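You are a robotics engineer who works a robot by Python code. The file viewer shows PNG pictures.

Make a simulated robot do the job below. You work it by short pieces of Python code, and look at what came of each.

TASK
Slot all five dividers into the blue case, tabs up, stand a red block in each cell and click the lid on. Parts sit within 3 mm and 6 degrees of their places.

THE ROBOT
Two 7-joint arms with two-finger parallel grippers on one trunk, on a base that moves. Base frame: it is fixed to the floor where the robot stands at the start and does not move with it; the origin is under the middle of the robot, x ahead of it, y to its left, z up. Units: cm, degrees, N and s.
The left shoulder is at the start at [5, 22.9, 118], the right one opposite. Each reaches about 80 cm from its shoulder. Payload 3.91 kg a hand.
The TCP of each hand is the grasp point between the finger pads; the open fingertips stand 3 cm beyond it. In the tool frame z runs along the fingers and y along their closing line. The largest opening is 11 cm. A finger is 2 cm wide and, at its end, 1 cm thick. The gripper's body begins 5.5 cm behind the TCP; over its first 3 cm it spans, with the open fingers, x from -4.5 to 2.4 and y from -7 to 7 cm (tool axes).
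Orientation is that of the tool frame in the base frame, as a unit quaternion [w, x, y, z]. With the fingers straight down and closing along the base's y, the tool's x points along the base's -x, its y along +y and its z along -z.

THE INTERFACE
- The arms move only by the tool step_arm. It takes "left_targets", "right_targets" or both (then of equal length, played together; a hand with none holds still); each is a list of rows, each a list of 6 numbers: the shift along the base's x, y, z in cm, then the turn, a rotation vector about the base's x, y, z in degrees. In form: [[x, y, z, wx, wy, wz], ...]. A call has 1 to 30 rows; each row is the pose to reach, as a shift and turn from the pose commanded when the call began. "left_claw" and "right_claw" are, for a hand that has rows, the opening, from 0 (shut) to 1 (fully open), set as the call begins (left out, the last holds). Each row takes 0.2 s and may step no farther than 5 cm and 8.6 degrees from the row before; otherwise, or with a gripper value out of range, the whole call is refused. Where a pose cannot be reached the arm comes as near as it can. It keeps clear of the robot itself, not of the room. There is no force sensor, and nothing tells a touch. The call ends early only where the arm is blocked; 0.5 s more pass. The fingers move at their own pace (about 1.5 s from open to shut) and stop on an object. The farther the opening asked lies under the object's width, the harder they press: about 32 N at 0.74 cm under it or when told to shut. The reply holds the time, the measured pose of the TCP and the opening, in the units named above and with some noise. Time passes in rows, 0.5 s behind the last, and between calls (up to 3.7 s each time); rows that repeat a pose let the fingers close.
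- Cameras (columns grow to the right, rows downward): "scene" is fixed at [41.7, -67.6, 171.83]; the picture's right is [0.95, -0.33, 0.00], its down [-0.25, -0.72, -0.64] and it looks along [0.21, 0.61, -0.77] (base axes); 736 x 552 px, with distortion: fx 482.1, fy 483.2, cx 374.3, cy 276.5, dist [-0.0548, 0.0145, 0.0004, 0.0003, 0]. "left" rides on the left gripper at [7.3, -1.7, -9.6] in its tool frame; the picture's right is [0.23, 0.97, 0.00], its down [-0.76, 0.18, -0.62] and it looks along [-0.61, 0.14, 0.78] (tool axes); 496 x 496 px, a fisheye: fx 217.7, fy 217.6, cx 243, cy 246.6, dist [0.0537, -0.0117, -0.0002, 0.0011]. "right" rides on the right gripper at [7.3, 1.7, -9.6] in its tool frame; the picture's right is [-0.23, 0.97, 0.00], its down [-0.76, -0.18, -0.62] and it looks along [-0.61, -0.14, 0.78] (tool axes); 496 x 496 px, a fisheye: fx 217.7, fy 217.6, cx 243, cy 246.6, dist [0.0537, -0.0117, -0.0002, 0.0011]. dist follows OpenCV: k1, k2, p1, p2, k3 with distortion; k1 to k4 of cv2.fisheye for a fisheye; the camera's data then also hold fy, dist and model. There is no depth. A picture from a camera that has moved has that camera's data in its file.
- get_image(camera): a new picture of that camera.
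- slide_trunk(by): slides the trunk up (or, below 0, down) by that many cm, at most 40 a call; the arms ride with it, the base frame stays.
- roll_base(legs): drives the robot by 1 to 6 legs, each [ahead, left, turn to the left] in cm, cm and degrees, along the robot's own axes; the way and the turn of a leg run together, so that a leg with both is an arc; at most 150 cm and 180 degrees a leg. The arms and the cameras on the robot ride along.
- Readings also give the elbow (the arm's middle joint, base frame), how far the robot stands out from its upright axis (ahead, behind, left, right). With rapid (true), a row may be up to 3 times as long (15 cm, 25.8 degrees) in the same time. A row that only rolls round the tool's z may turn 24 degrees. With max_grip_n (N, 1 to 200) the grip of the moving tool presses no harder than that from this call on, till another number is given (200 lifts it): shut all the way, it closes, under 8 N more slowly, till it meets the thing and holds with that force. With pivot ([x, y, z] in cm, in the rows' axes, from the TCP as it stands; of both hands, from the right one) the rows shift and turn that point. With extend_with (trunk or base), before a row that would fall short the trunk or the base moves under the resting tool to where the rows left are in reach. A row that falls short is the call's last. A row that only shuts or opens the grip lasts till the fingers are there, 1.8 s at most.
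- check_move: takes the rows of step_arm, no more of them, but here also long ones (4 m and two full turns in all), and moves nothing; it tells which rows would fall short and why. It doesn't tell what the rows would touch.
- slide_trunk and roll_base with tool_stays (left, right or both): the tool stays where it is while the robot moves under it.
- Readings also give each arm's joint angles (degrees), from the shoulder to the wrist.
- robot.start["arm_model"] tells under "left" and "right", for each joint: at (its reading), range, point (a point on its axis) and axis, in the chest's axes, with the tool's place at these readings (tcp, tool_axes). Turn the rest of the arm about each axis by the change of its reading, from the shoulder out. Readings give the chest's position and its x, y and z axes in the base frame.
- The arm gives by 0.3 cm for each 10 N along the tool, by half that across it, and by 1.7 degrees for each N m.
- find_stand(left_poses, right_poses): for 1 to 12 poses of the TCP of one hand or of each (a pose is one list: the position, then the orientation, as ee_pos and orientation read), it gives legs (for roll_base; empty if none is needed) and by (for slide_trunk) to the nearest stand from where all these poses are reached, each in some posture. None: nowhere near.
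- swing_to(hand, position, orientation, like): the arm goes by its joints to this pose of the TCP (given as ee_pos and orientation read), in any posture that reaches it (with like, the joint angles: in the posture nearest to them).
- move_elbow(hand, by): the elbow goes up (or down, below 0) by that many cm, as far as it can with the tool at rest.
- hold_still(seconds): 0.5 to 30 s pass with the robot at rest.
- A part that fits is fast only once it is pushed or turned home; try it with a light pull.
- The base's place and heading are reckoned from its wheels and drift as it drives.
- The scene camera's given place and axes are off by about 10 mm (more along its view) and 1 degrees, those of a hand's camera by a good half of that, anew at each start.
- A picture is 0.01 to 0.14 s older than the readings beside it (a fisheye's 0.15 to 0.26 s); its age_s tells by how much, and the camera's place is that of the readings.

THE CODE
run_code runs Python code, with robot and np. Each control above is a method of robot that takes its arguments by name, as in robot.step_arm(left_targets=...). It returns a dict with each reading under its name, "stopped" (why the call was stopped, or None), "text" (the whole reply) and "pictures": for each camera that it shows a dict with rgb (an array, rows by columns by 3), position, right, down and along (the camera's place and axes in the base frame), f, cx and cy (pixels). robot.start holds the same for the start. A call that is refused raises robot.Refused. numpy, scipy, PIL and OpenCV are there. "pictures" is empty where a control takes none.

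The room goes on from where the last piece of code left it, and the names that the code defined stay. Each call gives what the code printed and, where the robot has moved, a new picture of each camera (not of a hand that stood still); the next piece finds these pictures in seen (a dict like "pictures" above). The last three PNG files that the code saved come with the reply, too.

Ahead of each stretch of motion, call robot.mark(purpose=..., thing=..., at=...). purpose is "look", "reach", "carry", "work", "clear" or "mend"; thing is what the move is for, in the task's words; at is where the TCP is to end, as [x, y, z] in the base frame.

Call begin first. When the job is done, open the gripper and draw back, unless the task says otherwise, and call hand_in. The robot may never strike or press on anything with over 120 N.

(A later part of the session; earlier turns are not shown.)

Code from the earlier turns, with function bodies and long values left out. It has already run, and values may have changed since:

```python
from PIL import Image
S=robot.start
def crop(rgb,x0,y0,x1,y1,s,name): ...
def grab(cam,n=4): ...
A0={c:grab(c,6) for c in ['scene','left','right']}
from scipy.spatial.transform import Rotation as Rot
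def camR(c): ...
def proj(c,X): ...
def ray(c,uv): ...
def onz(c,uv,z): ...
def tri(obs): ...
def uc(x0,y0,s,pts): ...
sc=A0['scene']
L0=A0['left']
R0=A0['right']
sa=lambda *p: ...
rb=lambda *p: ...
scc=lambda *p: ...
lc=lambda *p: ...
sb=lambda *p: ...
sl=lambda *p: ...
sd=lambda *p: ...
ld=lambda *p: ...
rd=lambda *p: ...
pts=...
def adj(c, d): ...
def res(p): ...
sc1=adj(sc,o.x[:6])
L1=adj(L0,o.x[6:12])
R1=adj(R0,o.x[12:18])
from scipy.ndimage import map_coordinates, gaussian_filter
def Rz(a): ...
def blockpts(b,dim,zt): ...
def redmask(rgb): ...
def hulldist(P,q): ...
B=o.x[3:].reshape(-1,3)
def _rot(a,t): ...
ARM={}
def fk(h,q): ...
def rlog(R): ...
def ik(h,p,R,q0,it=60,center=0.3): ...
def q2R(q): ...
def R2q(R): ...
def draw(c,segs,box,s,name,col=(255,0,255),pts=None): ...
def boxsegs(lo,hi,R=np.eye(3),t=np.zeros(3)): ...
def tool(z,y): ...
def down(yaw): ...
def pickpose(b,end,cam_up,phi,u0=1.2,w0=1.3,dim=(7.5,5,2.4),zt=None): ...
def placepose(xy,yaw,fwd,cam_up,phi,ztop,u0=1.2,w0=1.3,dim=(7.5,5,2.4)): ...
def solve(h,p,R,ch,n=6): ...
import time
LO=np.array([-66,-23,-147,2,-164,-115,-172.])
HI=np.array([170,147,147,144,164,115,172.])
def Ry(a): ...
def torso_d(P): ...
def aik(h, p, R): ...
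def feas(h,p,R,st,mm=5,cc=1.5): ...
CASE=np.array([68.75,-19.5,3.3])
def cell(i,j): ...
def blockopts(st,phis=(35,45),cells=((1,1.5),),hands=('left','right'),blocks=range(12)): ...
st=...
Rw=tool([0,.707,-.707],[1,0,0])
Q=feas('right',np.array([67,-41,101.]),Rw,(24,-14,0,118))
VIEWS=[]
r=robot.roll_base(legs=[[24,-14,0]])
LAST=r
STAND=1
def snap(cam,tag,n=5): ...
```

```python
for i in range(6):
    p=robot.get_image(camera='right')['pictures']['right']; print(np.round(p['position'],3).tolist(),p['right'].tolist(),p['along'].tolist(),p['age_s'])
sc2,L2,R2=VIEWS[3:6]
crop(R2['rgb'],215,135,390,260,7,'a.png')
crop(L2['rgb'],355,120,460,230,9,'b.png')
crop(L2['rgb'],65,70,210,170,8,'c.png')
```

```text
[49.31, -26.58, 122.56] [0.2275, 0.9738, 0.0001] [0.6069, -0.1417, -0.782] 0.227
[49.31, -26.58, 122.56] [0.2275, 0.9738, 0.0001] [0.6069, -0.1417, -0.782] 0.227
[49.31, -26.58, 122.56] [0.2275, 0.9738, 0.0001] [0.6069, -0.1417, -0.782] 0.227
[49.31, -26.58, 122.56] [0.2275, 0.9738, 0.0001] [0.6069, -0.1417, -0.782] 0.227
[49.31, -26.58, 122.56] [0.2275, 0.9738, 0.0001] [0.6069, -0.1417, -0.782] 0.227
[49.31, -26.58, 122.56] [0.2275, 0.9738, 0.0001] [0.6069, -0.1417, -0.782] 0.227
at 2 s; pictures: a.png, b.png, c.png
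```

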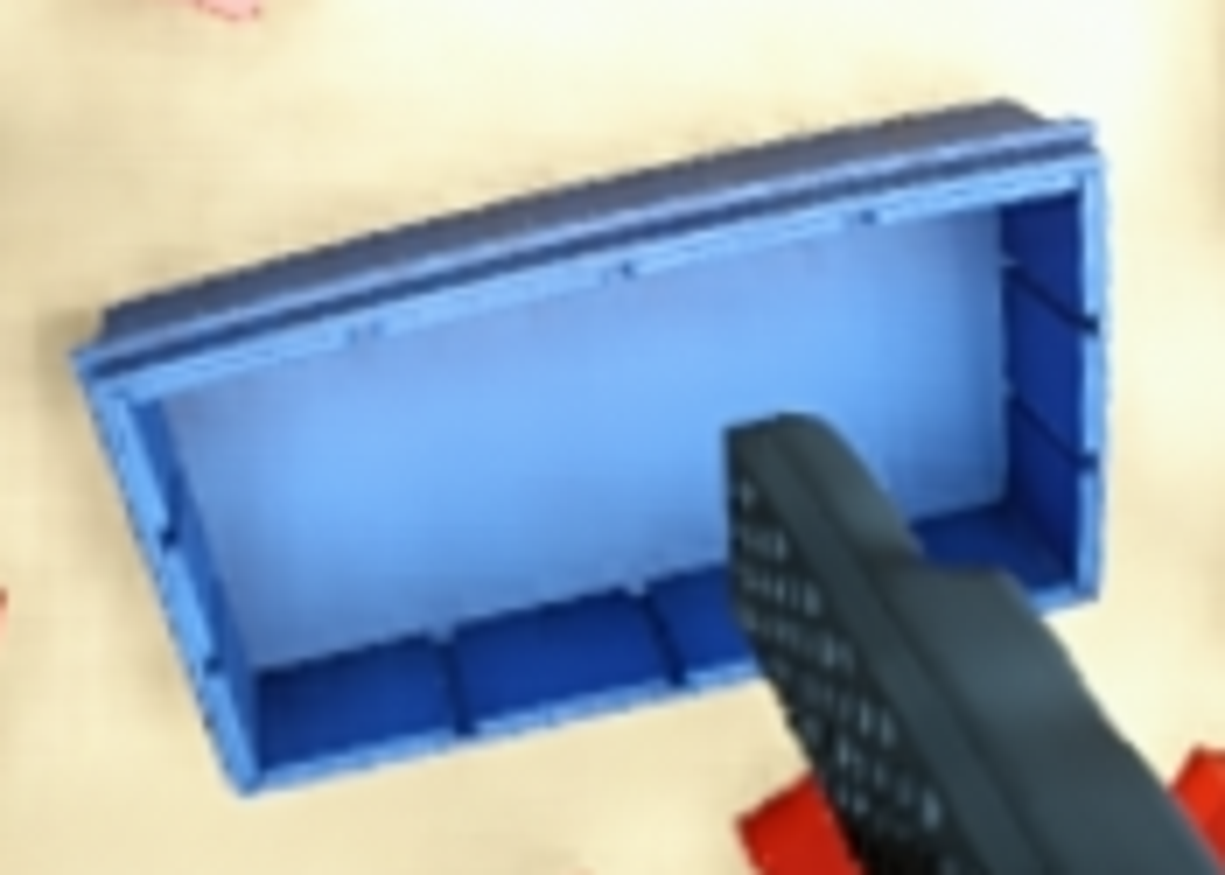

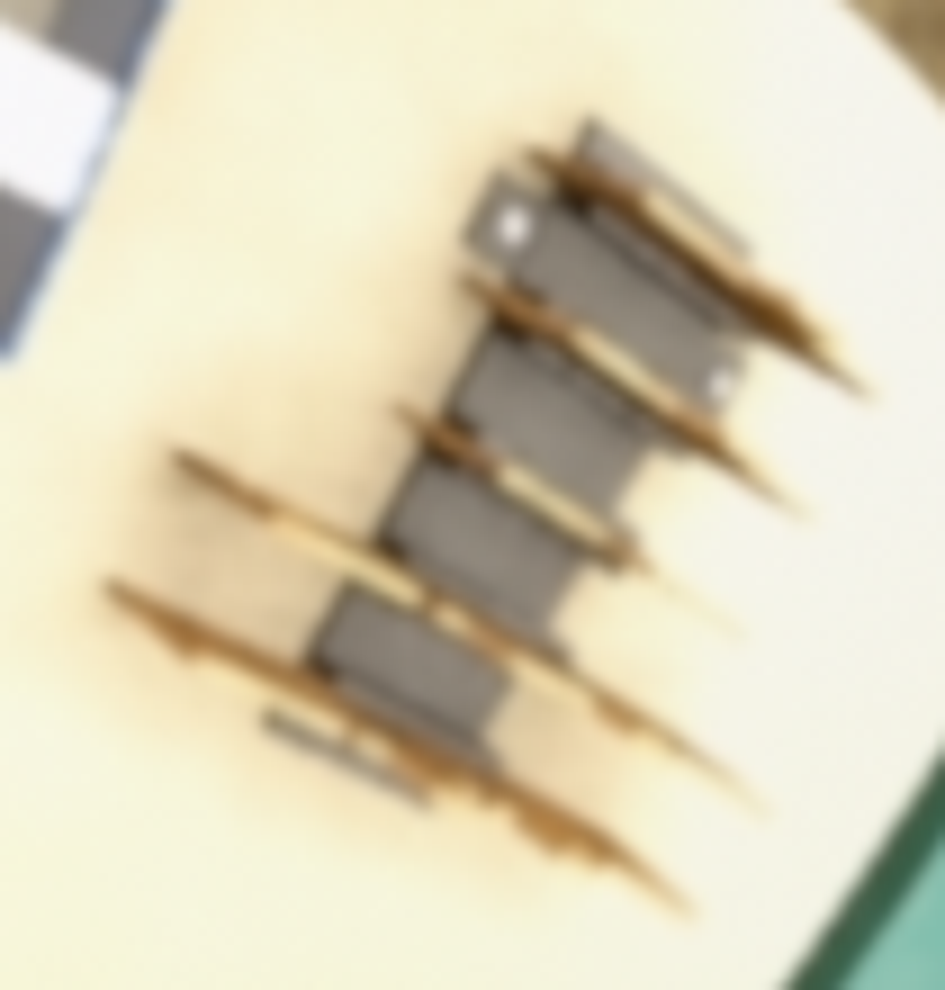

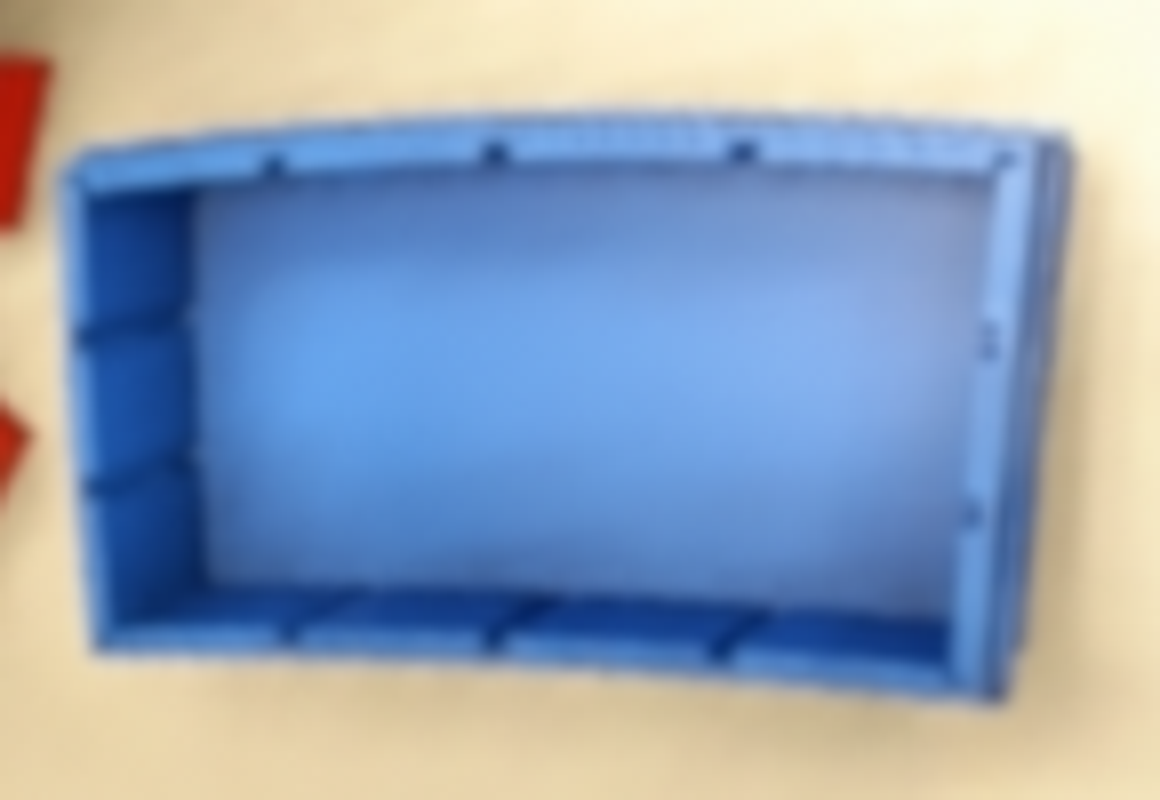

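```python
open('vis.py','w').write('''
def T4(R,p): M=np.eye(4); M[:3,:3]=R; M[:3,3]=p; return M
def D4(d): return T4(Rot.from_rotvec(np.radians(d[3:6])).as_matrix(),d[:3])
def camT(c): return T4(camR(c).T,c['position'])
def toolT(r,h): return T4(q2R(r[h+'_orientation']),np.array(r[h+'_ee_pos']))
def withT(c,T):
    c2=dict(c); c2['position']=T[:3,3].copy(); c2['right'],c2['down'],c2['along']=T[:3,:3].T.copy(); return c2
def fproj(c,T,X):
    p=(X-T[:3,3])@T[:3,:3]; d=c['dist']
    if c['model']=='fisheye':
        r=np.hypot(p[:,0],p[:,1]); th=np.arctan2(r,p[:,2]); t2=th*th
        s=th*(1+t2*(d[0]+t2*(d[1]+t2*(d[2]+t2*d[3]))))/np.maximum(r,1e-9); x=p[:,0]*s; y=p[:,1]*s
    else:
        a=p[:,0]/p[:,2]; b=p[:,1]/p[:,2]; r2=a*a+b*b; k=1+d[0]*r2+d[1]*r2**2
        x=a*k+2*d[2]*a*b+d[3]*(r2+2*a*a); y=b*k+d[2]*(r2+2*b*b)+2*d[3]*a*b
    return np.stack([c['f']*x+c['cx'],c['fy']*y+c['cy']],1)
def viewT(v,P):
    if v['cam']=='scene': return camT(v)@D4(P['m_scene'])
    T=viewTool(v,P)@MOUNT[v['cam']]@D4(P['m_'+v['cam']])
    return T
def viewTool(v,P):
    T=v['T']@D4(P.get('v%d'%v['id'],np.zeros(6)))
    k='stand%d'%v['stand']
    if k in P: s=P[k]; T=T4(Rz(s[2]),np.array([s[0],s[1],0]))@T
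    return T
def vcam(v,P=None): return withT(v,viewT(v,PAR if P is None else P))
def rect(hx,hy,z): 
    c=[(-hx,-hy,z),(hx,-hy,z),(hx,hy,z),(-hx,hy,z)]; return [(c[i],c[(i+1)%4]) for i in range(4)]
def vert(hx,hy,z0,z1): return [((a*hx,b*hy,z0),(a*hx,b*hy,z1)) for a in(-1,1) for b in(-1,1)]
def objgeo(name,P):
    # returns T, segs (n,2,3), kinds, boxes
    zt=P['zt'][0]; o=P[name]
    if name.startswith('blk'):
        l,w,t=P['bdim']; s=rect(l/2,w/2,0)+rect(l/2,w/2,t)+vert(l/2,w/2,0,t)
        return T4(Rz(o[2]),[o[0],o[1],zt]),np.array(s),'s'*12,[([-l/2,-w/2,0],[l/2,w/2,t])]
    if name.startswith('case'):
        ax,ay,H,lx,ly,z0,z1,ix,iy,fl,Hi,px,py=P['cdim']
        s=rect(ax,ay,0)+vert(ax,ay,0,z0)+rect(lx,ly,z0)+rect(lx,ly,z1)+rect(ax,ay,H)+rect(ix,iy,Hi)+rect(ix,iy,fl); k='s'*20+'e'*8
        for a in(-1,1):
            for b in(-.5,.5): s.append(((b*px,a*iy,fl+.6),(b*px,a*iy,Hi-.8))); k+='r'
            for b in(-1,0,1): s.append(((a*ix,b*py,fl+.6),(a*ix,b*py,Hi-.8))); k+='r'
        bx=[]
        for (X,Y,a,b) in((ax,ay,0,min(H,Hi)),(lx,ly,z0,z1)):
            bx+=[([-X,-Y,a],[-ix,Y,b]),([ix,-Y,a],[X,Y,b]),([-X,-Y,a],[X,-iy,b]),([-X,iy,a],[X,Y,b])]
        return T4(Rz(o[2]),[o[0],o[1],zt]),np.array(s),k,bx
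    if name.startswith('lid'):
        hx,hy,H,bx,by,bh=P['ldim']
        s=rect(hx,hy,0)+rect(hx,hy,H)+vert(hx,hy,0,H)+rect(bx,by,H)+rect(bx,by,H+bh)+vert(bx,by,H,H+bh)
        return T4(Rz(o[2]),[o[0],o[1],zt]),np.array(s),'s'*24,[([-hx,-hy,0],[hx,hy,H]),([-bx,-by,H],[bx,by,H+bh])]
    if name.startswith('div'):
        long=name[3]=='L'; t,h,Ll,Ls,th,tw,ty,zr=P['ddim']; L=(Ll if long else Ls)/2
        bx=[([-t/2,-L,0],[t/2,L,h])]+[([-t/2,y-tw/2,h],[t/2,y+tw/2,h+th]) for y in((-ty,ty) if long else(0,))]
        s=[]
        for lo,hi in bx: s+=boxsegs(lo,hi)
        Rr=Rz(o[2])@Ry(np.radians(o[3]))
        if len(o)==4: T=T4(Rr,[o[0],o[1],zt+zr])
        else: T=T4(Rr@Rot.from_rotvec([np.radians(o[5]),0,0]).as_matrix(),[o[0],o[1],o[4]])
        return T,np.array(s),'s'*len(s),bx
def occl(X,C,T,boxes,eps=0.02):
    o=(X-T[:3,3])@T[:3,:3]; d=((C-X))@T[:3,:3]; d[np.abs(d)<1e-9]=1e-9; hit=np.zeros(len(X),bool)
    for lo,hi in boxes:
        t0=(np.array(lo)+eps-o)/d; t1=(np.array(hi)-eps-o)/d
        a=np.minimum(t0,t1).max(1); b=np.maximum(t0,t1).min(1); hit|=(b>np.maximum(a,0))&(a<1)
    return hit
def gripboxes(gap,m=0.35):
    g=gap/2
    return [([-4.5,-7.3,-8.5],[2.5,7.3,-5.2]),([-4.5,-7,-20],[4,7,-8]),([-1-m,g-m,-6],[1+m,g+1+m,3+m]),([-1-m,-g-1-m,-6],[1+m,-g+m,3+m]),([-1-m,g,-6],[1+m,g+1.9+m,.5+m]),([-1-m,-g-1.9-m,-6],[1+m,-g,.5+m])]
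def lum(v):
    if 'Y' not in v: v['Y']=v['rgb'].astype(np.float32)@np.array([.299,.587,.114],np.float32)
    return v['Y']
def colour(rgb):
    r,g,b=rgb[...,0],rgb[...,1],rgb[...,2]
    return dict(red=(r>1.18*g+5)&(np.abs(g-b)<0.45*(r-g)+6),blue=(b>r*1.15+12)&(b>g*1.08),table=(r>95)&(g>0.8*r)&(b>0.5*r)&(r>b*0.93),wood=(r>b*1.3)&(g>b*1.15)&(r>g*1.05))
def measure(v,P,rad=2.5,names=None):
    T=viewT(v,P); C=T[:3,3]; G={n:objgeo(n,P) for n in v['objs']}; Y=lum(v); out=[]; Hh,Ww=Y.shape
    for n,(To,S_,K,bx) in G.items():
        if names is not None and n not in names: continue
        Sw=S_@To[:3,:3].T+To[:3,3]; si=[];tt=[]
        for i,s in enumerate(Sw):
            u=fproj(v,T,np.linspace(s[0],s[1],5)); L=np.linalg.norm(np.diff(u,axis=0),axis=1).sum()
            if L<5 or L>1500: continue
            m=int(min(40,max(1,(L-4)/2))); t=np.linspace(2.2/L,1-2.2/L,m) if m>1 else np.array([.5]); si+=[i]*m; tt+=list(t)
        if not si: continue
        si=np.array(si); tt=np.array(tt); dv=Sw[si,1]-Sw[si,0]; X=Sw[si,0]+tt[:,None]*dv
        u=fproj(v,T,X); tg=fproj(v,T,X+dv*1e-3)-u; tg/=np.linalg.norm(tg,axis=1)[:,None]; nr=np.c_[-tg[:,1],tg[:,0]]
        ok=(u[:,0]>6)&(u[:,0]<Ww-7)&(u[:,1]>6)&(u[:,1]<Hh-7)&((X-C)@T[:3,2]>1)
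        if v['model']=='fisheye': ok&=np.hypot(u[:,0]-v['cx'],u[:,1]-v['cy'])<238
        for n2,(T2,_,_,b2) in G.items(): ok&=~occl(X,C,T2,b2)
        for Tg,gap in v.get('grips',[]):
            if v['cam']!='scene' and Tg is v['T']: Tg=viewTool(v,P)
            ok&=~occl(X,C,Tg,gripboxes(gap))
        s=np.arange(-rad-3,rad+3.01,.25); pr=0
        for a in(-1,0,1):
            q=u[:,None]+nr[:,None]*s[None,:,None]+a*tg[:,None]; pr=pr+map_coordinates(Y,[q[...,1],q[...,0]],order=1,mode='nearest')/3
        kk=np.array([K[i] for i in si]); from scipy.ndimage import gaussian_filter1d as g1
        gr=g1(pr,2.4,axis=1,order=1,mode='nearest')*4; rg=g1(pr,3.5,axis=1,order=2,mode='nearest')*16
        sco=np.where((kk=='r')[:,None],rg*2,np.abs(gr)); sc_=sco*(np.abs(s)<=rad)*np.exp(-(s/(1.6*rad))**2)
        j=sc_.argmax(1).clip(1,len(s)-2); I=np.arange(len(j))
        for it in range(3): j=(j+(sco[I,j+1]>sco[I,j]).astype(int)-(sco[I,j-1]>sco[I,j]).astype(int)).clip(1,len(s)-2)
        a,b,c=sco[I,j-1],sco[I,j],sco[I,j+1]; off=s[j]+.25*.5*(a-c)/np.minimum(a-2*b+c,-1e-6)
        ok&=(b>=a)&(b>=c)&(np.abs(off)<rad)&(b>np.where(kk=='r',2.5,5))
        um=u+nr*off[:,None]
        def col(d):
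            q=um+nr*d; return colour(np.stack([map_coordinates(v['rgb'][...,k].astype(np.float32),[q[:,1],q[:,0]],order=1,mode='nearest') for k in range(3)],1))
        dd=2.0 if v['cam']!='left' else 2.6
        c1,c2=col(-dd),col(dd); key={'blk':'red','cas':'blue','lid':'blue','div':'wood'}[n[:3]]
        if key=='wood': sil=(c1[key]&~c2[key]&(c2['table']|c2['blue']))|(c2[key]&~c1[key]&(c1['table']|c1['blue']))
        else: sil=(c1[key]&c2['table']&~c2[key])|(c2[key]&c1['table']&~c1[key])
        # true outline of the model only
        dist=np.linalg.norm(X-C,axis=1); n3=np.cross(X-C,dv); n3/=np.linalg.norm(n3,axis=1)[:,None]
        far=lambda sg: occl(C+(X+sg*n3*0.03-C)*3,C,To,bx,eps=0)
        outl=~(far(1)&far(-1))
        ok&=np.where(kk=='s',sil&outl,c1[key]&c2[key])
        sg=np.where(kk=='r',0,np.sign(gr[I,j]))*np.where(kk=='e',.5,1)
        if ok.sum()>3: out.append(dict(n=n,si=si[ok],t=tt[ok],u=um[ok],nr=nr[ok],sg=sg[ok],w=np.where(kk[ok]=='e',.6,1.)))
    return out
def vres(v,P,cache):
    T=viewT(v,P); r=[]
    for m in v['meas']:
        if m['n'] not in cache:
            To,S_,K,bx=objgeo(m['n'],P); cache[m['n']]=S_@To[:3,:3].T+To[:3,3]
        Sw=cache[m['n']]; X=Sw[m['si'],0]+m['t'][:,None]*(Sw[m['si'],1]-Sw[m['si'],0])
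        r.append((((fproj(v,T,X)-m['u'])*m['nr']).sum(1)-m['sg']*P['bias_'+v['cam']][0])*m['w'])
    return np.concatenate(r) if r else np.zeros(0)
def deps(v):
    d={'zt','bias_'+v['cam'],'m_'+v['cam'],'v%d'%v['id']}|({'stand%d'%v['stand']} if v['cam']!='scene' else set())
    for m in v['meas']: d|={m['n'],{'blk':'bdim','cas':'cdim','lid':'ldim','div':'ddim'}[m['n'][:3]]}
    return d
def fit(views,free,rads=(2.5,1.5),its=3,sig=0.6,verbose=True,extra=None,names=None):
    global COV
    P=PAR; free=[k for k in free if k in P]; idx={}; n=0
    for k in free: idx[k]=np.arange(n,n+len(P[k])); n+=len(P[k])
    for rad in rads:
        if rad:
            for v in views: v['meas']=measure(v,P,rad,names)
        for it in range(its):
            A=np.zeros((n,n)); g=np.zeros(n); cache={}; r0=[vres(v,P,cache) for v in views]; Js=[np.zeros((len(r),n)) for r in r0]; dp=[deps(v) for v in views]
            e0=extra(P) if extra else np.zeros(0); Je=np.zeros((len(e0),n))
            for k in free:
                geo=not(k[0] in 'vm' or k.startswith(('stand','bias')))
                for i in range(len(P[k])):
                    P[k][i]+=1e-3; c2=({} if k.endswith('dim') or k=='zt' else {a:b for a,b in cache.items() if a!=k}) if geo else cache
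                    for v,r,J,d in zip(views,r0,Js,dp):
                        if k in d and len(r): J[:,idx[k][i]]=(vres(v,P,c2)-r)/1e-3
                    if extra: Je[:,idx[k][i]]=(extra(P)-e0)/1e-3
                    P[k][i]-=1e-3
            for r,J in zip(r0,Js):
                w=1/(1+(r/max(.35,(rad or 1.5)/4))**2)/sig**2; A+=J.T@(J*w[:,None]); g+=J.T@(r*w)
            A+=Je.T@Je; g+=Je.T@e0
            for k in free:
                m,s=PRI.get(k,(P[k],3.)); s=np.ones(len(P[k]))*s; A[idx[k],idx[k]]+=1/s**2; g[idx[k]]+=(P[k]-m)/s**2
            Ci=np.linalg.inv(A); d=-Ci@g
            for k in free: P[k]+=d[idx[k]]
    COV={k:np.sqrt(np.diag(Ci)[idx[k]]) for k in free}
    if verbose: print('views',[(v['id'],v['cam'][0],len(r),round(float(np.median(np.abs(r))*1.48),2) if len(r) else 0) for v,r in zip(views,[vres(v,P,{}) for v in views])])
def show(v,box,s,name,names=None,pts=True,extra=[]):
    c=vcam(v); sg=[]; C=c['position']; G={n:objgeo(n,PAR) for n in v['objs']}
    for n,(To,S_,K,bx) in G.items():
        if names is not None and n not in names: continue
        for a,b in S_@To[:3,:3].T+To[:3,3]:
            X=np.linspace(a,b,13); Xm=(X[1:]+X[:-1])/2; ok=np.ones(12,bool)
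            for (T2,_,_,b2) in G.values(): ok&=~occl(Xm,C,T2,b2)
            sg+=[(X[i],X[i+1]) for i in range(12) if ok[i]]
    draw(c,sg+list(extra),box,s,name,pts=np.concatenate([m['u'] for m in v['meas']]) if pts and v.get('meas') else None)
def rep(*ks):
    for k in ks: print(k,np.round(PAR[k],2).tolist(),'+-',np.round(COV.get(k,0),2).tolist())
''')
exec(open('vis.py').read())
for i,v in enumerate(VIEWS):
    v['id']=i; rd_=S if i<3 else LAST
    if v['cam']!='scene':
        v['T']=toolT(rd_,v['cam']); M=np.linalg.inv(v['T'])@camT(v); print(v['cam'],M[:3,3].round(3),np.round(M[:3,:3].T,4).ravel().tolist())
        v['grips']=[(v['T'],11)]
```

```text
left [ 7.26 -1.67 -9.53] [0.2264, 0.974, -0.0008, -0.7614, 0.1765, -0.6238, -0.6074, 0.1418, 0.7816]
right [ 7.15  1.82 -9.4 ] [-0.2281, 0.9736, 0.0007, -0.7607, -0.1778, -0.6243, -0.6077, -0.1429, 0.7812]
left [ 7.2  -1.53 -9.62] [0.2268, 0.9739, 0.0002, -0.7608, 0.1773, -0.6242, -0.608, 0.1415, 0.7812]
right [ 7.14  1.73 -9.59] [-0.2275, 0.9738, -0.0001, -0.7615, -0.178, -0.6232, -0.6069, -0.1417, 0.782]
at 2 s; pictures: none, as the robot has not moved
```

```python
def orth(M): u,s,vt=np.linalg.svd(M); return u@vt
MOUNT={'left':T4(orth(np.array([[.2272,.9738,0],[-.7611,.1776,-.6239],[-.6076,.1418,.7815]])).T,[7.3,-1.7,-9.6]),
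       'right':T4(orth(np.array([[-.2272,.9738,0],[-.7611,-.1776,-.6239],[-.6076,-.1418,.7815]])).T,[7.3,1.7,-9.6])}
def fuse(v,r):
    T=toolT(r,v['cam']); Rc=camR(v).T@MOUNT[v['cam']][:3,:3].T; T[:3,:3]=orth(T[:3,:3]*.4+Rc*.6); return T
PAR={};PRI={}
def par(k,m,s,x=None): PRI[k]=(np.array(m,float),np.array(s,float)); PAR[k]=np.array(m if x is None else x,float)
def relD(T0,T1): M=np.linalg.inv(T0)@T1; return np.r_[M[:3,3],np.degrees(rlog(M[:3,:3]))]
par('m_scene',np.zeros(6),[.8,.8,1.2,.8,.8,.8],relD(camT(sc),camT(sc1)))
par('m_left',np.zeros(6),[.4,.4,.6,.5,.5,.5],relD(camT(L0),camT(L1)))
par('m_right',np.zeros(6),[.4,.4,.6,.5,.5,.5],relD(camT(R0),camT(R1)))
par('stand0',np.zeros(3),[.3,.3,.3]); par('zt',[83.6],[3])
for c in('scene','left','right'): par('bias_'+c,[0],[.3])
par('bdim',[7.55,5,2.4],[1,1,1])
for i in range(12): par('blk%d'%(i+1),B[i],[5,5,20])
par('case',CASE,[5,5,10]); par('cdim',[6.4,12.45,4.7,6.7,12.75,3.7,4.0,5.75,11.8,.3,4.7,3.95,6.0],np.ones(13)*.5)
par('lid',[59.6,13.2,-1],[5,5,10]); par('ldim',[6.8,12.85,4.0,.6,4,1.5],np.ones(6)*.6)
BLK=['blk%d'%(i+1) for i in range(12)]
def reg(v,r,objs):
    v['id']=[id(x) for x in VIEWS].index(id(v)); v['objs']=list(objs); v['grips']=[]
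    if v['cam']!='scene':
        v['T']=fuse(v,r); par('v%d'%v['id'],np.zeros(6),[.05,.05,.05,.04,.04,.04]); v['grips'].append((v['T'],r[v['cam']+'_finger_gap']))
    for h in('left','right'):
        if h!=v['cam']: v['grips'].append((toolT(r,h),r[h+'_finger_gap']))
for i,v in enumerate(VIEWS): reg(v,S if i<3 else LAST,BLK+['case','lid'])
VIEWS[3]['objs']=['blk1','blk6','blk7','blk8','blk9','blk10']
VK=lambda vs:['v%d'%v['id'] for v in vs]
CAL=['m_scene','m_left','m_right','stand0','zt']; BIAS=['bias_scene','bias_left','bias_right']
t0=time.time()
use=[v for v in VIEWS if v['id']!=3]
fit(use,CAL+BLK+['case','lid'],rads=(5,4,3),its=3)
fit(use,CAL+BLK+['case','lid','bdim','cdim','ldim']+BIAS+VK(use),rads=(2.5,2,1.5),its=3)
rep(*CAL,*BIAS,'bdim','cdim','ldim','case','lid'); print(time.time()-t0)
show(VIEWS[5],(100,40,496,310),3,'a.png'); show(VIEWS[4],(30,0,400,260),3,'b.png'); show(VIEWS[0],(285,195,590,500),4,'c.png')
```

```text
views [(0, 's', 997, 0.28), (1, 'l', 351, 0.49), (2, 'r', 235, 0.33), (4, 'l', 707, 0.53), (5, 'r', 632, 0.39)]
views [(0, 's', 960, 0.13), (1, 'l', 335, 0.17), (2, 'r', 260, 0.22), (4, 'l', 673, 0.12), (5, 'r', 687, 0.2)]
m_scene [0.68, 0.65, 0.35, 0.43, 0.2, 0.06] +- [0.4, 0.33, 0.59, 0.08, 0.19, 0.21]
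m_left [-0.19, 0.14, -1.05, 0.49, 0.93, 0.4] +- [0.29, 0.28, 0.39, 0.09, 0.18, 0.21]
m_right [0.36, -0.22, 0.51, 0.37, -0.54, -0.17] +- [0.28, 0.28, 0.38, 0.08, 0.18, 0.21]
stand0 [0.02, 0.18, -0.04] +- [0.19, 0.17, 0.06]
zt [83.75] +- [0.48]
bias_scene [-0.23] +- [0.05]
bias_left [0.18] +- [0.05]
bias_right [-0.11] +- [0.05]
bdim [7.48, 4.96, 2.29] +- [0.06, 0.04, 0.04]
cdim [6.42, 12.45, 5.06, 6.87, 12.88, 3.65, 3.94, 5.78, 11.82, 0.13, 4.77, 3.98, 5.99] +- [0.05, 0.09, 0.06, 0.05, 0.1, 0.12, 0.09, 0.04, 0.09, 0.05, 0.06, 0.1, 0.09]
ldim [6.75, 12.74, 4.24, 0.6, 4.0, 1.5] +- [0.05, 0.11, 0.1, 0.6, 0.6, 0.6]
case [68.25, -19.59, 3.31] +- [0.33, 0.28, 0.27]
lid [58.99, 12.93, -1.09] +- [0.35, 0.35, 0.29]
13.603034496307373
at 2 s; pictures: a.png, b.png, c.png
```

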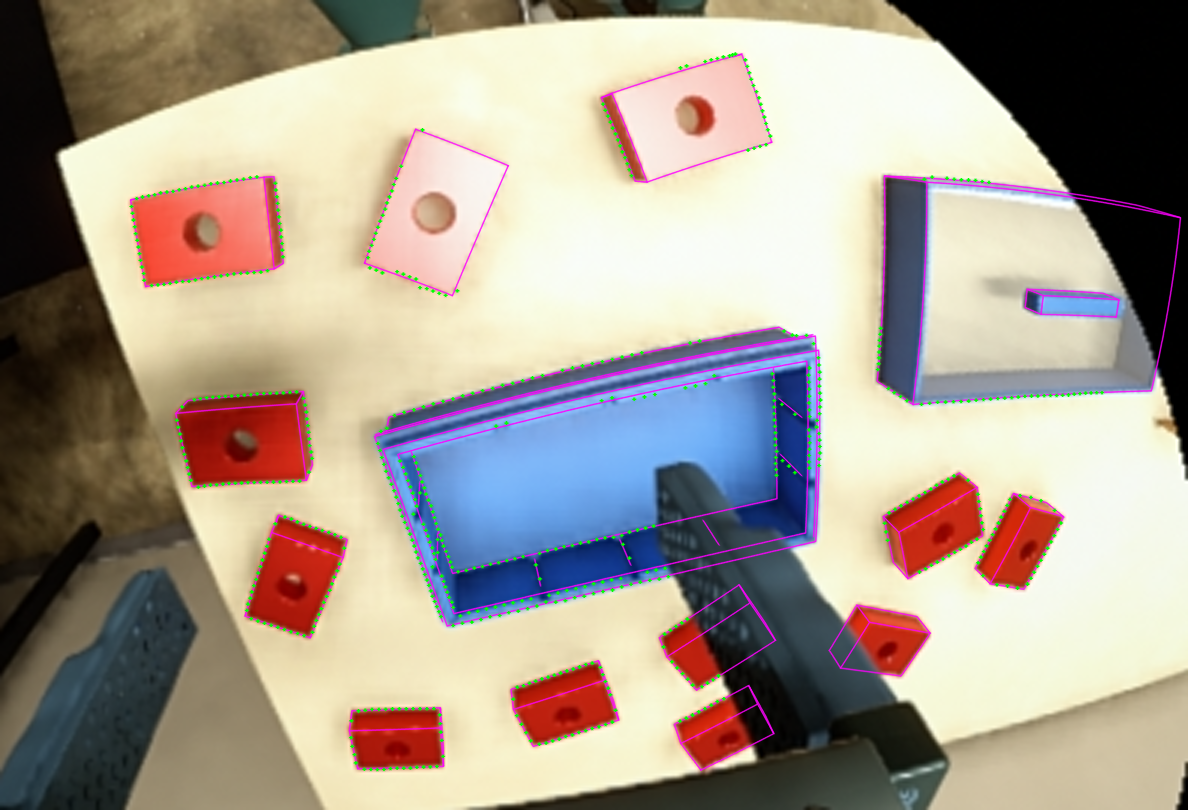

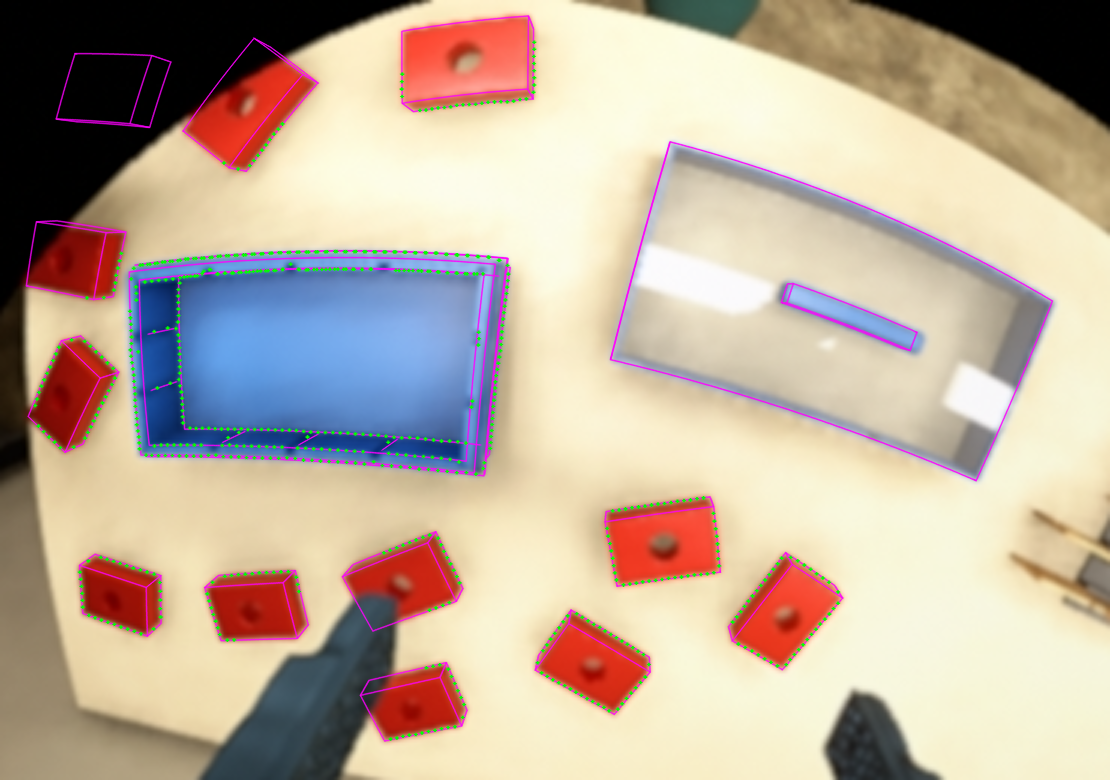

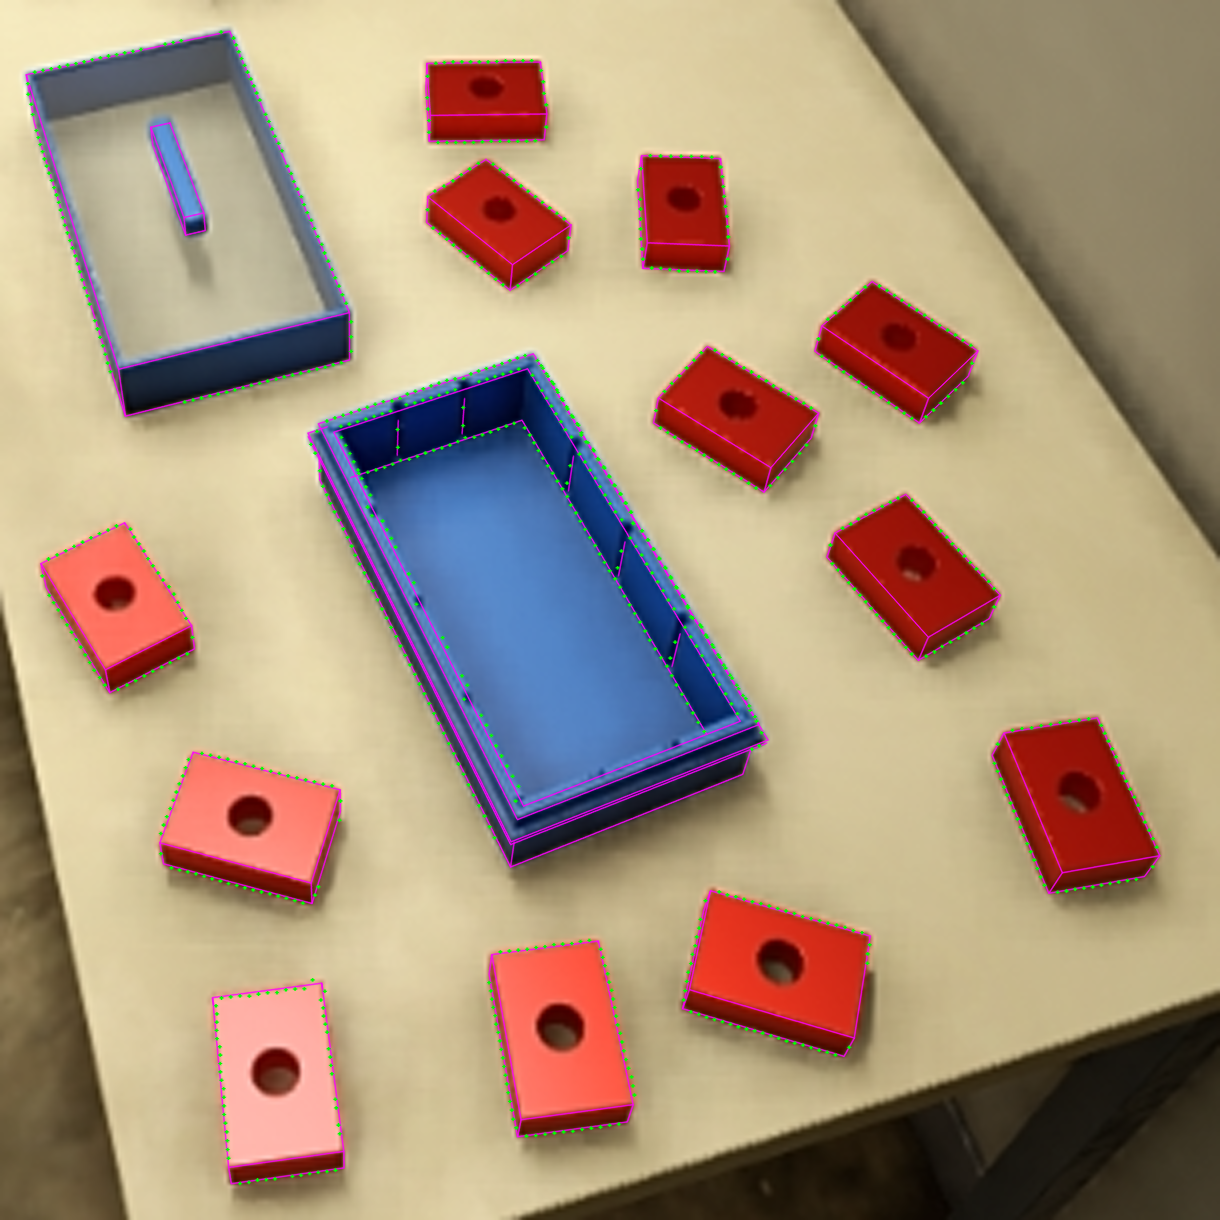

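```python
cs={id(sc):vcam(VIEWS[0]),id(L0):vcam(VIEWS[1]),id(R0):vcam(VIEWS[2])}
for k,o in pts.items():
    if k[0] in 'ls' and k[:3]!='lid':
        X,e=tri([(cs[id(c)],uv) for c,uv in o]); print(k,X,np.abs(e).max())
par('ddim',[.3,4.7,24.2,12.1,1.9,2.4,3.0,.3],[.1,.4,.4,.4,.5,.6,.5,.2])
DIV=['divS1','divS2','divS3','divL1','divL2']
for n,p in zip(DIV,[(55.6,46.4),(59.6,46.2),(63.6,46.1),(67.6,45.9),(71.6,45.8)]): par(n,[p[0],p[1],-2.8,0],[2,2,4,2])
for v in VIEWS: v['objs']+=DIV
fit(use,DIV,rads=(3,2.5),its=3,names=DIV)
fit(use,DIV+['ddim'],rads=(2,1.5),its=3,names=DIV)
rep(*DIV,'ddim')
show(VIEWS[0],(265,115,375,205),9,'a.png',DIV); show(VIEWS[2],(415,185,496,285),10,'b.png',DIV); show(VIEWS[4],(355,120,460,230),9,'c.png',DIV)
```

```text
long2_r_top [71.01 33.65 88.78] 0.2
long2_r_bot [70.97 33.67 84.09] 0.2
long1_r_top [67.   33.59 89.19] 0.6
long1_r_bot [66.92 33.94 84.12] 0.2
long1_l_top [68.16 58.27 88.75] 0.5
long2_l_top [72.15 57.95 88.8 ] 0.1
s1_l_top [55.56 52.4  89.14] 0.8
s1_r_bot [55.06 40.54 84.02] 0.3
s2_l_top [59.73 52.56 88.78] 0.8
s2_r_bot [59.13 40.35 84.01] 0.5
s3_l_top [63.68 52.14 89.05] 0.7
views [(0, 's', 17, 0.46), (1, 'l', 61, 0.41), (2, 'r', 42, 0.4), (4, 'l', 72, 0.43), (5, 'r', 0, 0)]
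views [(0, 's', 13, 0.32), (1, 'l', 69, 0.28), (2, 'r', 40, 0.29), (4, 'l', 74, 0.32), (5, 'r', 0, 0)]
divS1 [55.31, 46.56, -2.5, 2.43] +- [0.04, 0.15, 0.41, 0.76]
divS2 [59.43, 46.28, -3.22, -2.08] +- [0.06, 0.19, 0.5, 1.11]
divS3 [63.64, 46.0, -4.73, -0.27] +- [0.07, 0.37, 1.18, 1.27]
divL1 [67.37, 45.95, -1.99, 0.55] +- [0.06, 0.21, 0.34, 1.0]
divL2 [71.36, 45.6, -2.54, -0.19] +- [0.1, 0.2, 0.31, 1.22]
ddim [0.26, 4.84, 24.19, 12.19, 1.75, 2.57, 3.07, 0.29] +- [0.05, 0.13, 0.35, 0.24, 0.21, 0.35, 0.25, 0.09]
at 2 s; pictures: a.png, b.png, c.png
```

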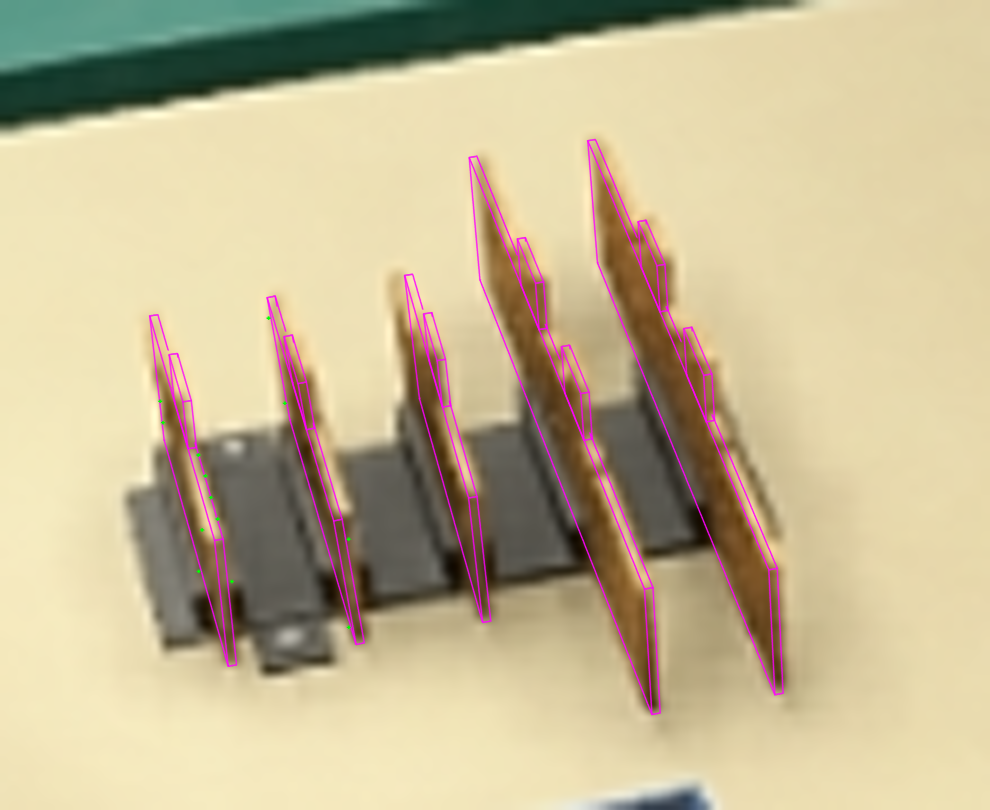

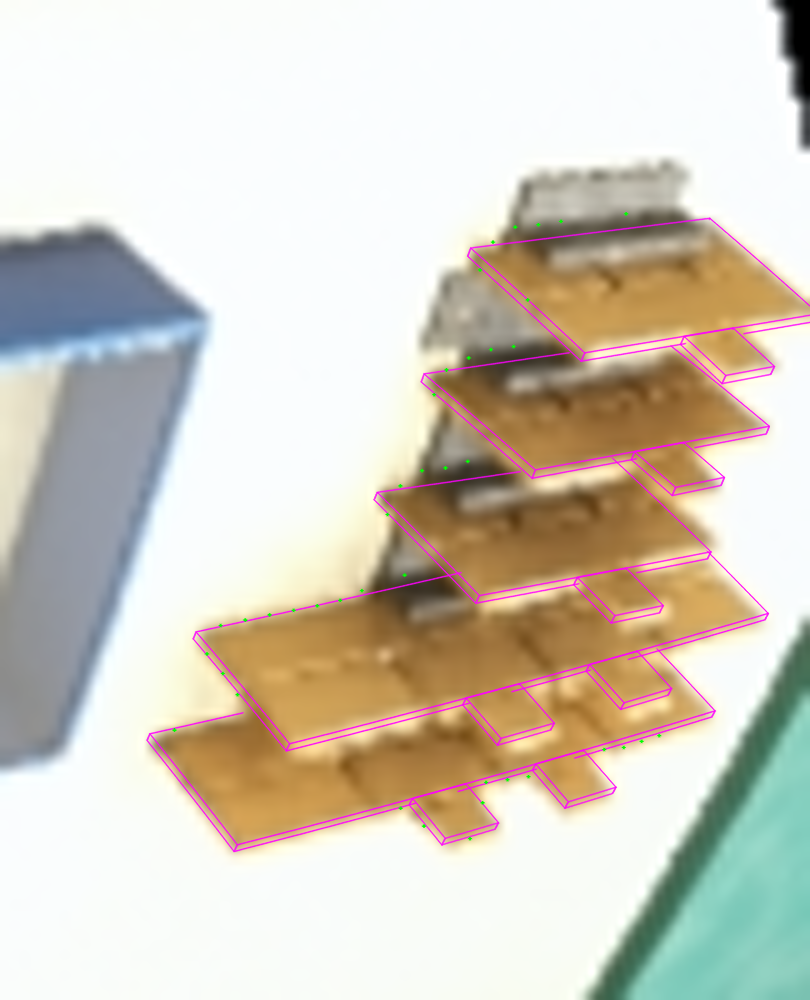

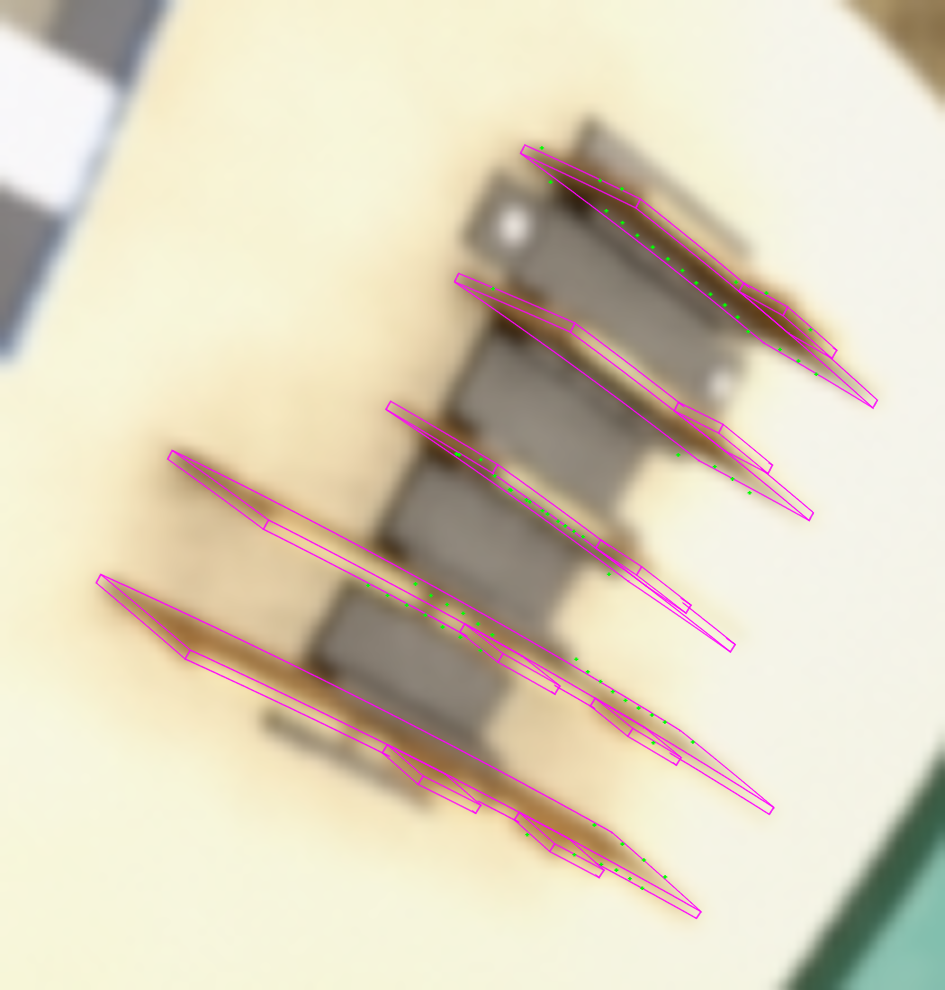

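```python
open('mot.py','w').write('''
from scipy.ndimage import gaussian_filter1d
def interp(Ta,Tb,t):
    return T4(Rot.from_rotvec(rlog(Tb[:3,:3]@Ta[:3,:3].T)*t).as_matrix()@Ta[:3,:3],Ta[:3,3]+t*(Tb[:3,3]-Ta[:3,3]))
def dist(Ta,Tb): return np.linalg.norm(Ta[:3,3]-Tb[:3,3]),np.degrees(np.linalg.norm(rlog(Tb[:3,:3]@Ta[:3,:3].T)))
def path(T0,W,v=4.2,w=7.8,smooth=0.6,n=None):
    # W: list of T or (T,speed cm/row); returns poses, one a row, corners rounded
    Ts=[T0]; ts=[0]
    for x in W:
        T,vv=(x if isinstance(x,tuple) else (x,v)); d,a=dist(Ts[-1],T); Ts.append(T); ts.append(ts[-1]+max(d/vv,a/w,1e-3))
    ts=np.array(ts); pad=2*smooth; tot=ts[-1]+2*pad*.6; N=n or max(1,int(np.ceil(tot)))
    g=np.linspace(-pad*.6-3,ts[-1]+pad*.6+3,int((tot+6)*10)); X=[]
    for t in g:
        t=min(max(t,0),ts[-1]); i=min(np.searchsorted(ts,t,'right')-1,len(ts)-2); X.append(interp(Ts[i],Ts[i+1],(t-ts[i])/(ts[i+1]-ts[i])))
    X=gaussian_filter1d(np.array(X),max(smooth,.01)/(g[1]-g[0]),axis=0,mode='nearest'); out=[]
    for t in np.linspace(-pad*.6,ts[-1]+pad*.6,N+1)[1:]:
        j=min(np.searchsorted(g,t)-1,len(g)-2); f=(t-g[j])/(g[j+1]-g[j]); M=X[j]*(1-f)+X[j+1]*f; out.append(T4(orth(M[:3,:3]),M[:3,3]))
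    out[-1]=Ts[-1].copy(); return out
def rows(T0,Ts): return [[float(round(x,3)) for x in np.r_[T[:3,3]-T0[:3,3],np.degrees(rlog(T[:3,:3]@T0[:3,:3].T))]] for T in Ts]
def check(h,Ts):
    if len(Ts)>30: Ts=[Ts[i] for i in np.linspace(0,len(Ts)-1,30).round().astype(int)]
    return robot.check_move(**{h+'_targets':rows(CMD[h],Ts)})['text']
def status(r,hs=('left','right')):
    for h in hs:
        T=toolT(r,h); print(h,'t',r['time_s'],'pos',T[:3,3],'err',T[:3,3]-CMD[h][:3,3],np.degrees(rlog(T[:3,:3]@CMD[h][:3,:3].T)),'gap',r[h+'_finger_gap'],'q',np.round(r[h+'_joint angles']).astype(int).tolist(),'chest',r['chest position'][2])
    if r['stopped']: print('STOPPED',r['stopped'],r['text'])
def run(left=None,right=None,lc=None,rc=None,quiet=False,**kw):
    global LAST
    D={h:list(x) for h,x in(('left',left),('right',right)) if x is not None}; N=max(len(x) for x in D.values())
    for h in D: D[h]+=[D[h][-1]]*(N-len(D[h]))
    for a in range(0,N,30):
        k=dict(kw)
        for h in D:
            k[h+'_targets']=rows(CMD[h],D[h][a:a+30]); c=lc if h=='left' else rc
            if c is not None: k[h+'_claw']=float(c)
        r=robot.step_arm(**k); LAST=r
        for h in D: CMD[h]=D[h][a:a+30][-1].copy()
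        LOG.append((r['time_s'],{h:CMD[h].copy() for h in CMD},{h:toolT(r,h) for h in CMD},{h:r[h+'_joint angles'] for h in CMD},r['chest position'],r['chest axes']))
        if r['stopped'] or 'short' in r['text']:
            status(r,D); print(r['text']); raise RuntimeError('move ended early')
    if not quiet: status(r,D)
    return r
def look(cam,tag,objs=None,n=4):
    v=snap(cam,tag,n); reg(v,LAST,OBJS if objs is None else objs); return v
def sh(T,dx=0,dy=0,dz=0): T=T.copy(); T[:3,3]+=[dx,dy,dz]; return T
''')
exec(open('mot.py').read())
LOG=[]; OBJS=BLK+['case','lid']+DIV
CMD={'left':T4(down(0.05),[69.46,2.30,118.92]),'right':T4(down(0.02),[56.48,-28.29,112.96])}
Lpre=T4(down(87.4),[71.5,45.7,99]); Lmid=T4(down(50),[70.6,27,110])
t=np.radians(62); Rwatch=T4(Rz(-15)@tool([0,np.sin(t),-np.cos(t)],[1,0,0]),[58.5,-42.5,91.5])
Rmid=interp(CMD['right'],Rwatch,.5); Rmid[:3,3]=[59,-36,104]
print(check('left',[Lmid,Lpre,sh(Lpre,dz=-10)])); print(check('right',[Rmid,Rwatch]))
print(len(path(CMD['left'],[Lmid])),len(path(CMD['right'],[Rmid])))
print(onz(vcam(VIEWS[2]),[(133,168),(103,78),(60,250)],0))
c=withT(R0,Rwatch@MOUNT['right']); print(c['position'],proj(c,[(70.9,-31.3,88.6),(69.5,-7.7,88.6),(65.6,-7.9,88.6),(75,-31,88)]))
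```

```text
every row is in reach
every row is in reach
8 9
[[  43.96  -86.85    0.  ]
 [ -13.74  -83.3     0.  ]
 [  84.6  -202.03    0.  ]]
[ 58.84 -47.82 102.45] [[320.29 116.21]
 [233.    59.05]
 [212.36  66.55]
 [348.36 110.78]]
at 2 s; pictures: scene
```

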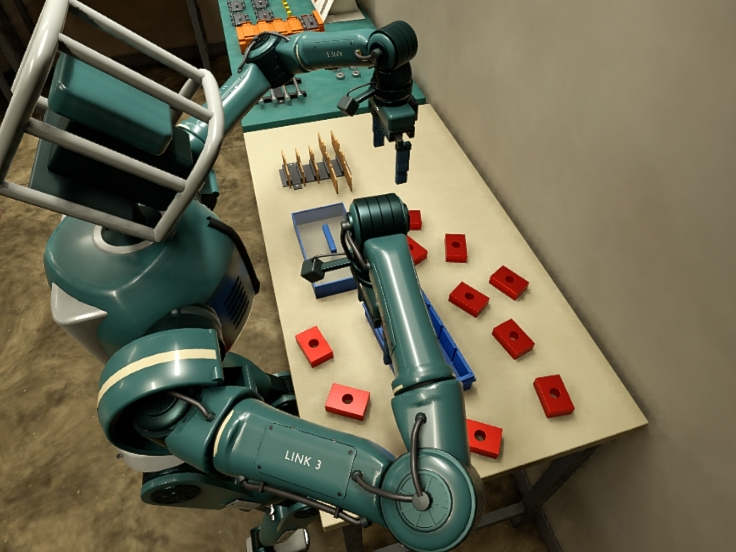

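```python
robot.mark(purpose='reach',thing='long divider',at=[71.5,45.7,89.4])
run(left=path(CMD['left'],[Lmid],n=9),right=path(CMD['right'],[Rmid],n=9),lc=0.2)
vl=look('left','mid'); vr=look('right','mid')
run(left=path(CMD['left'],[Lpre],n=9),right=path(CMD['right'],[Rwatch],n=9))
vl2=look('left','pre'); vr2=look('right','watch')
Image.fromarray(np.hstack([vl['rgb'],vr['rgb']])).save('a.png')
```

```text
left t 4.3 pos [ 70.7   27.16 110.14] err [0.1  0.16 0.14] [-0.06 -0.15  0.16] gap 2.23 q [114, 66, -102, 89, -81, 100, -108] chest 117.77
right t 4.3 pos [ 59.11 -36.07 104.1 ] err [ 0.11 -0.07  0.1 ] [-0.13  0.12 -0.11] gap 11.0 q [83, 75, -78, 120, -60, 77, -88] chest 117.77
left t 7.3 pos [71.65 45.64 99.18] err [ 0.15 -0.06  0.18] [0.41 0.07 0.01] gap 2.23 q [100, 67, -107, 55, -83, 86, -106] chest 118.04
right t 7.3 pos [ 58.56 -42.56  91.74] err [ 0.06 -0.06  0.24] [ 0.    0.15 -0.08] gap 11.0 q [57, 90, -92, 112, -22, 42, -108] chest 118.04
at 7 s; pictures: scene, right, left, a.png
```

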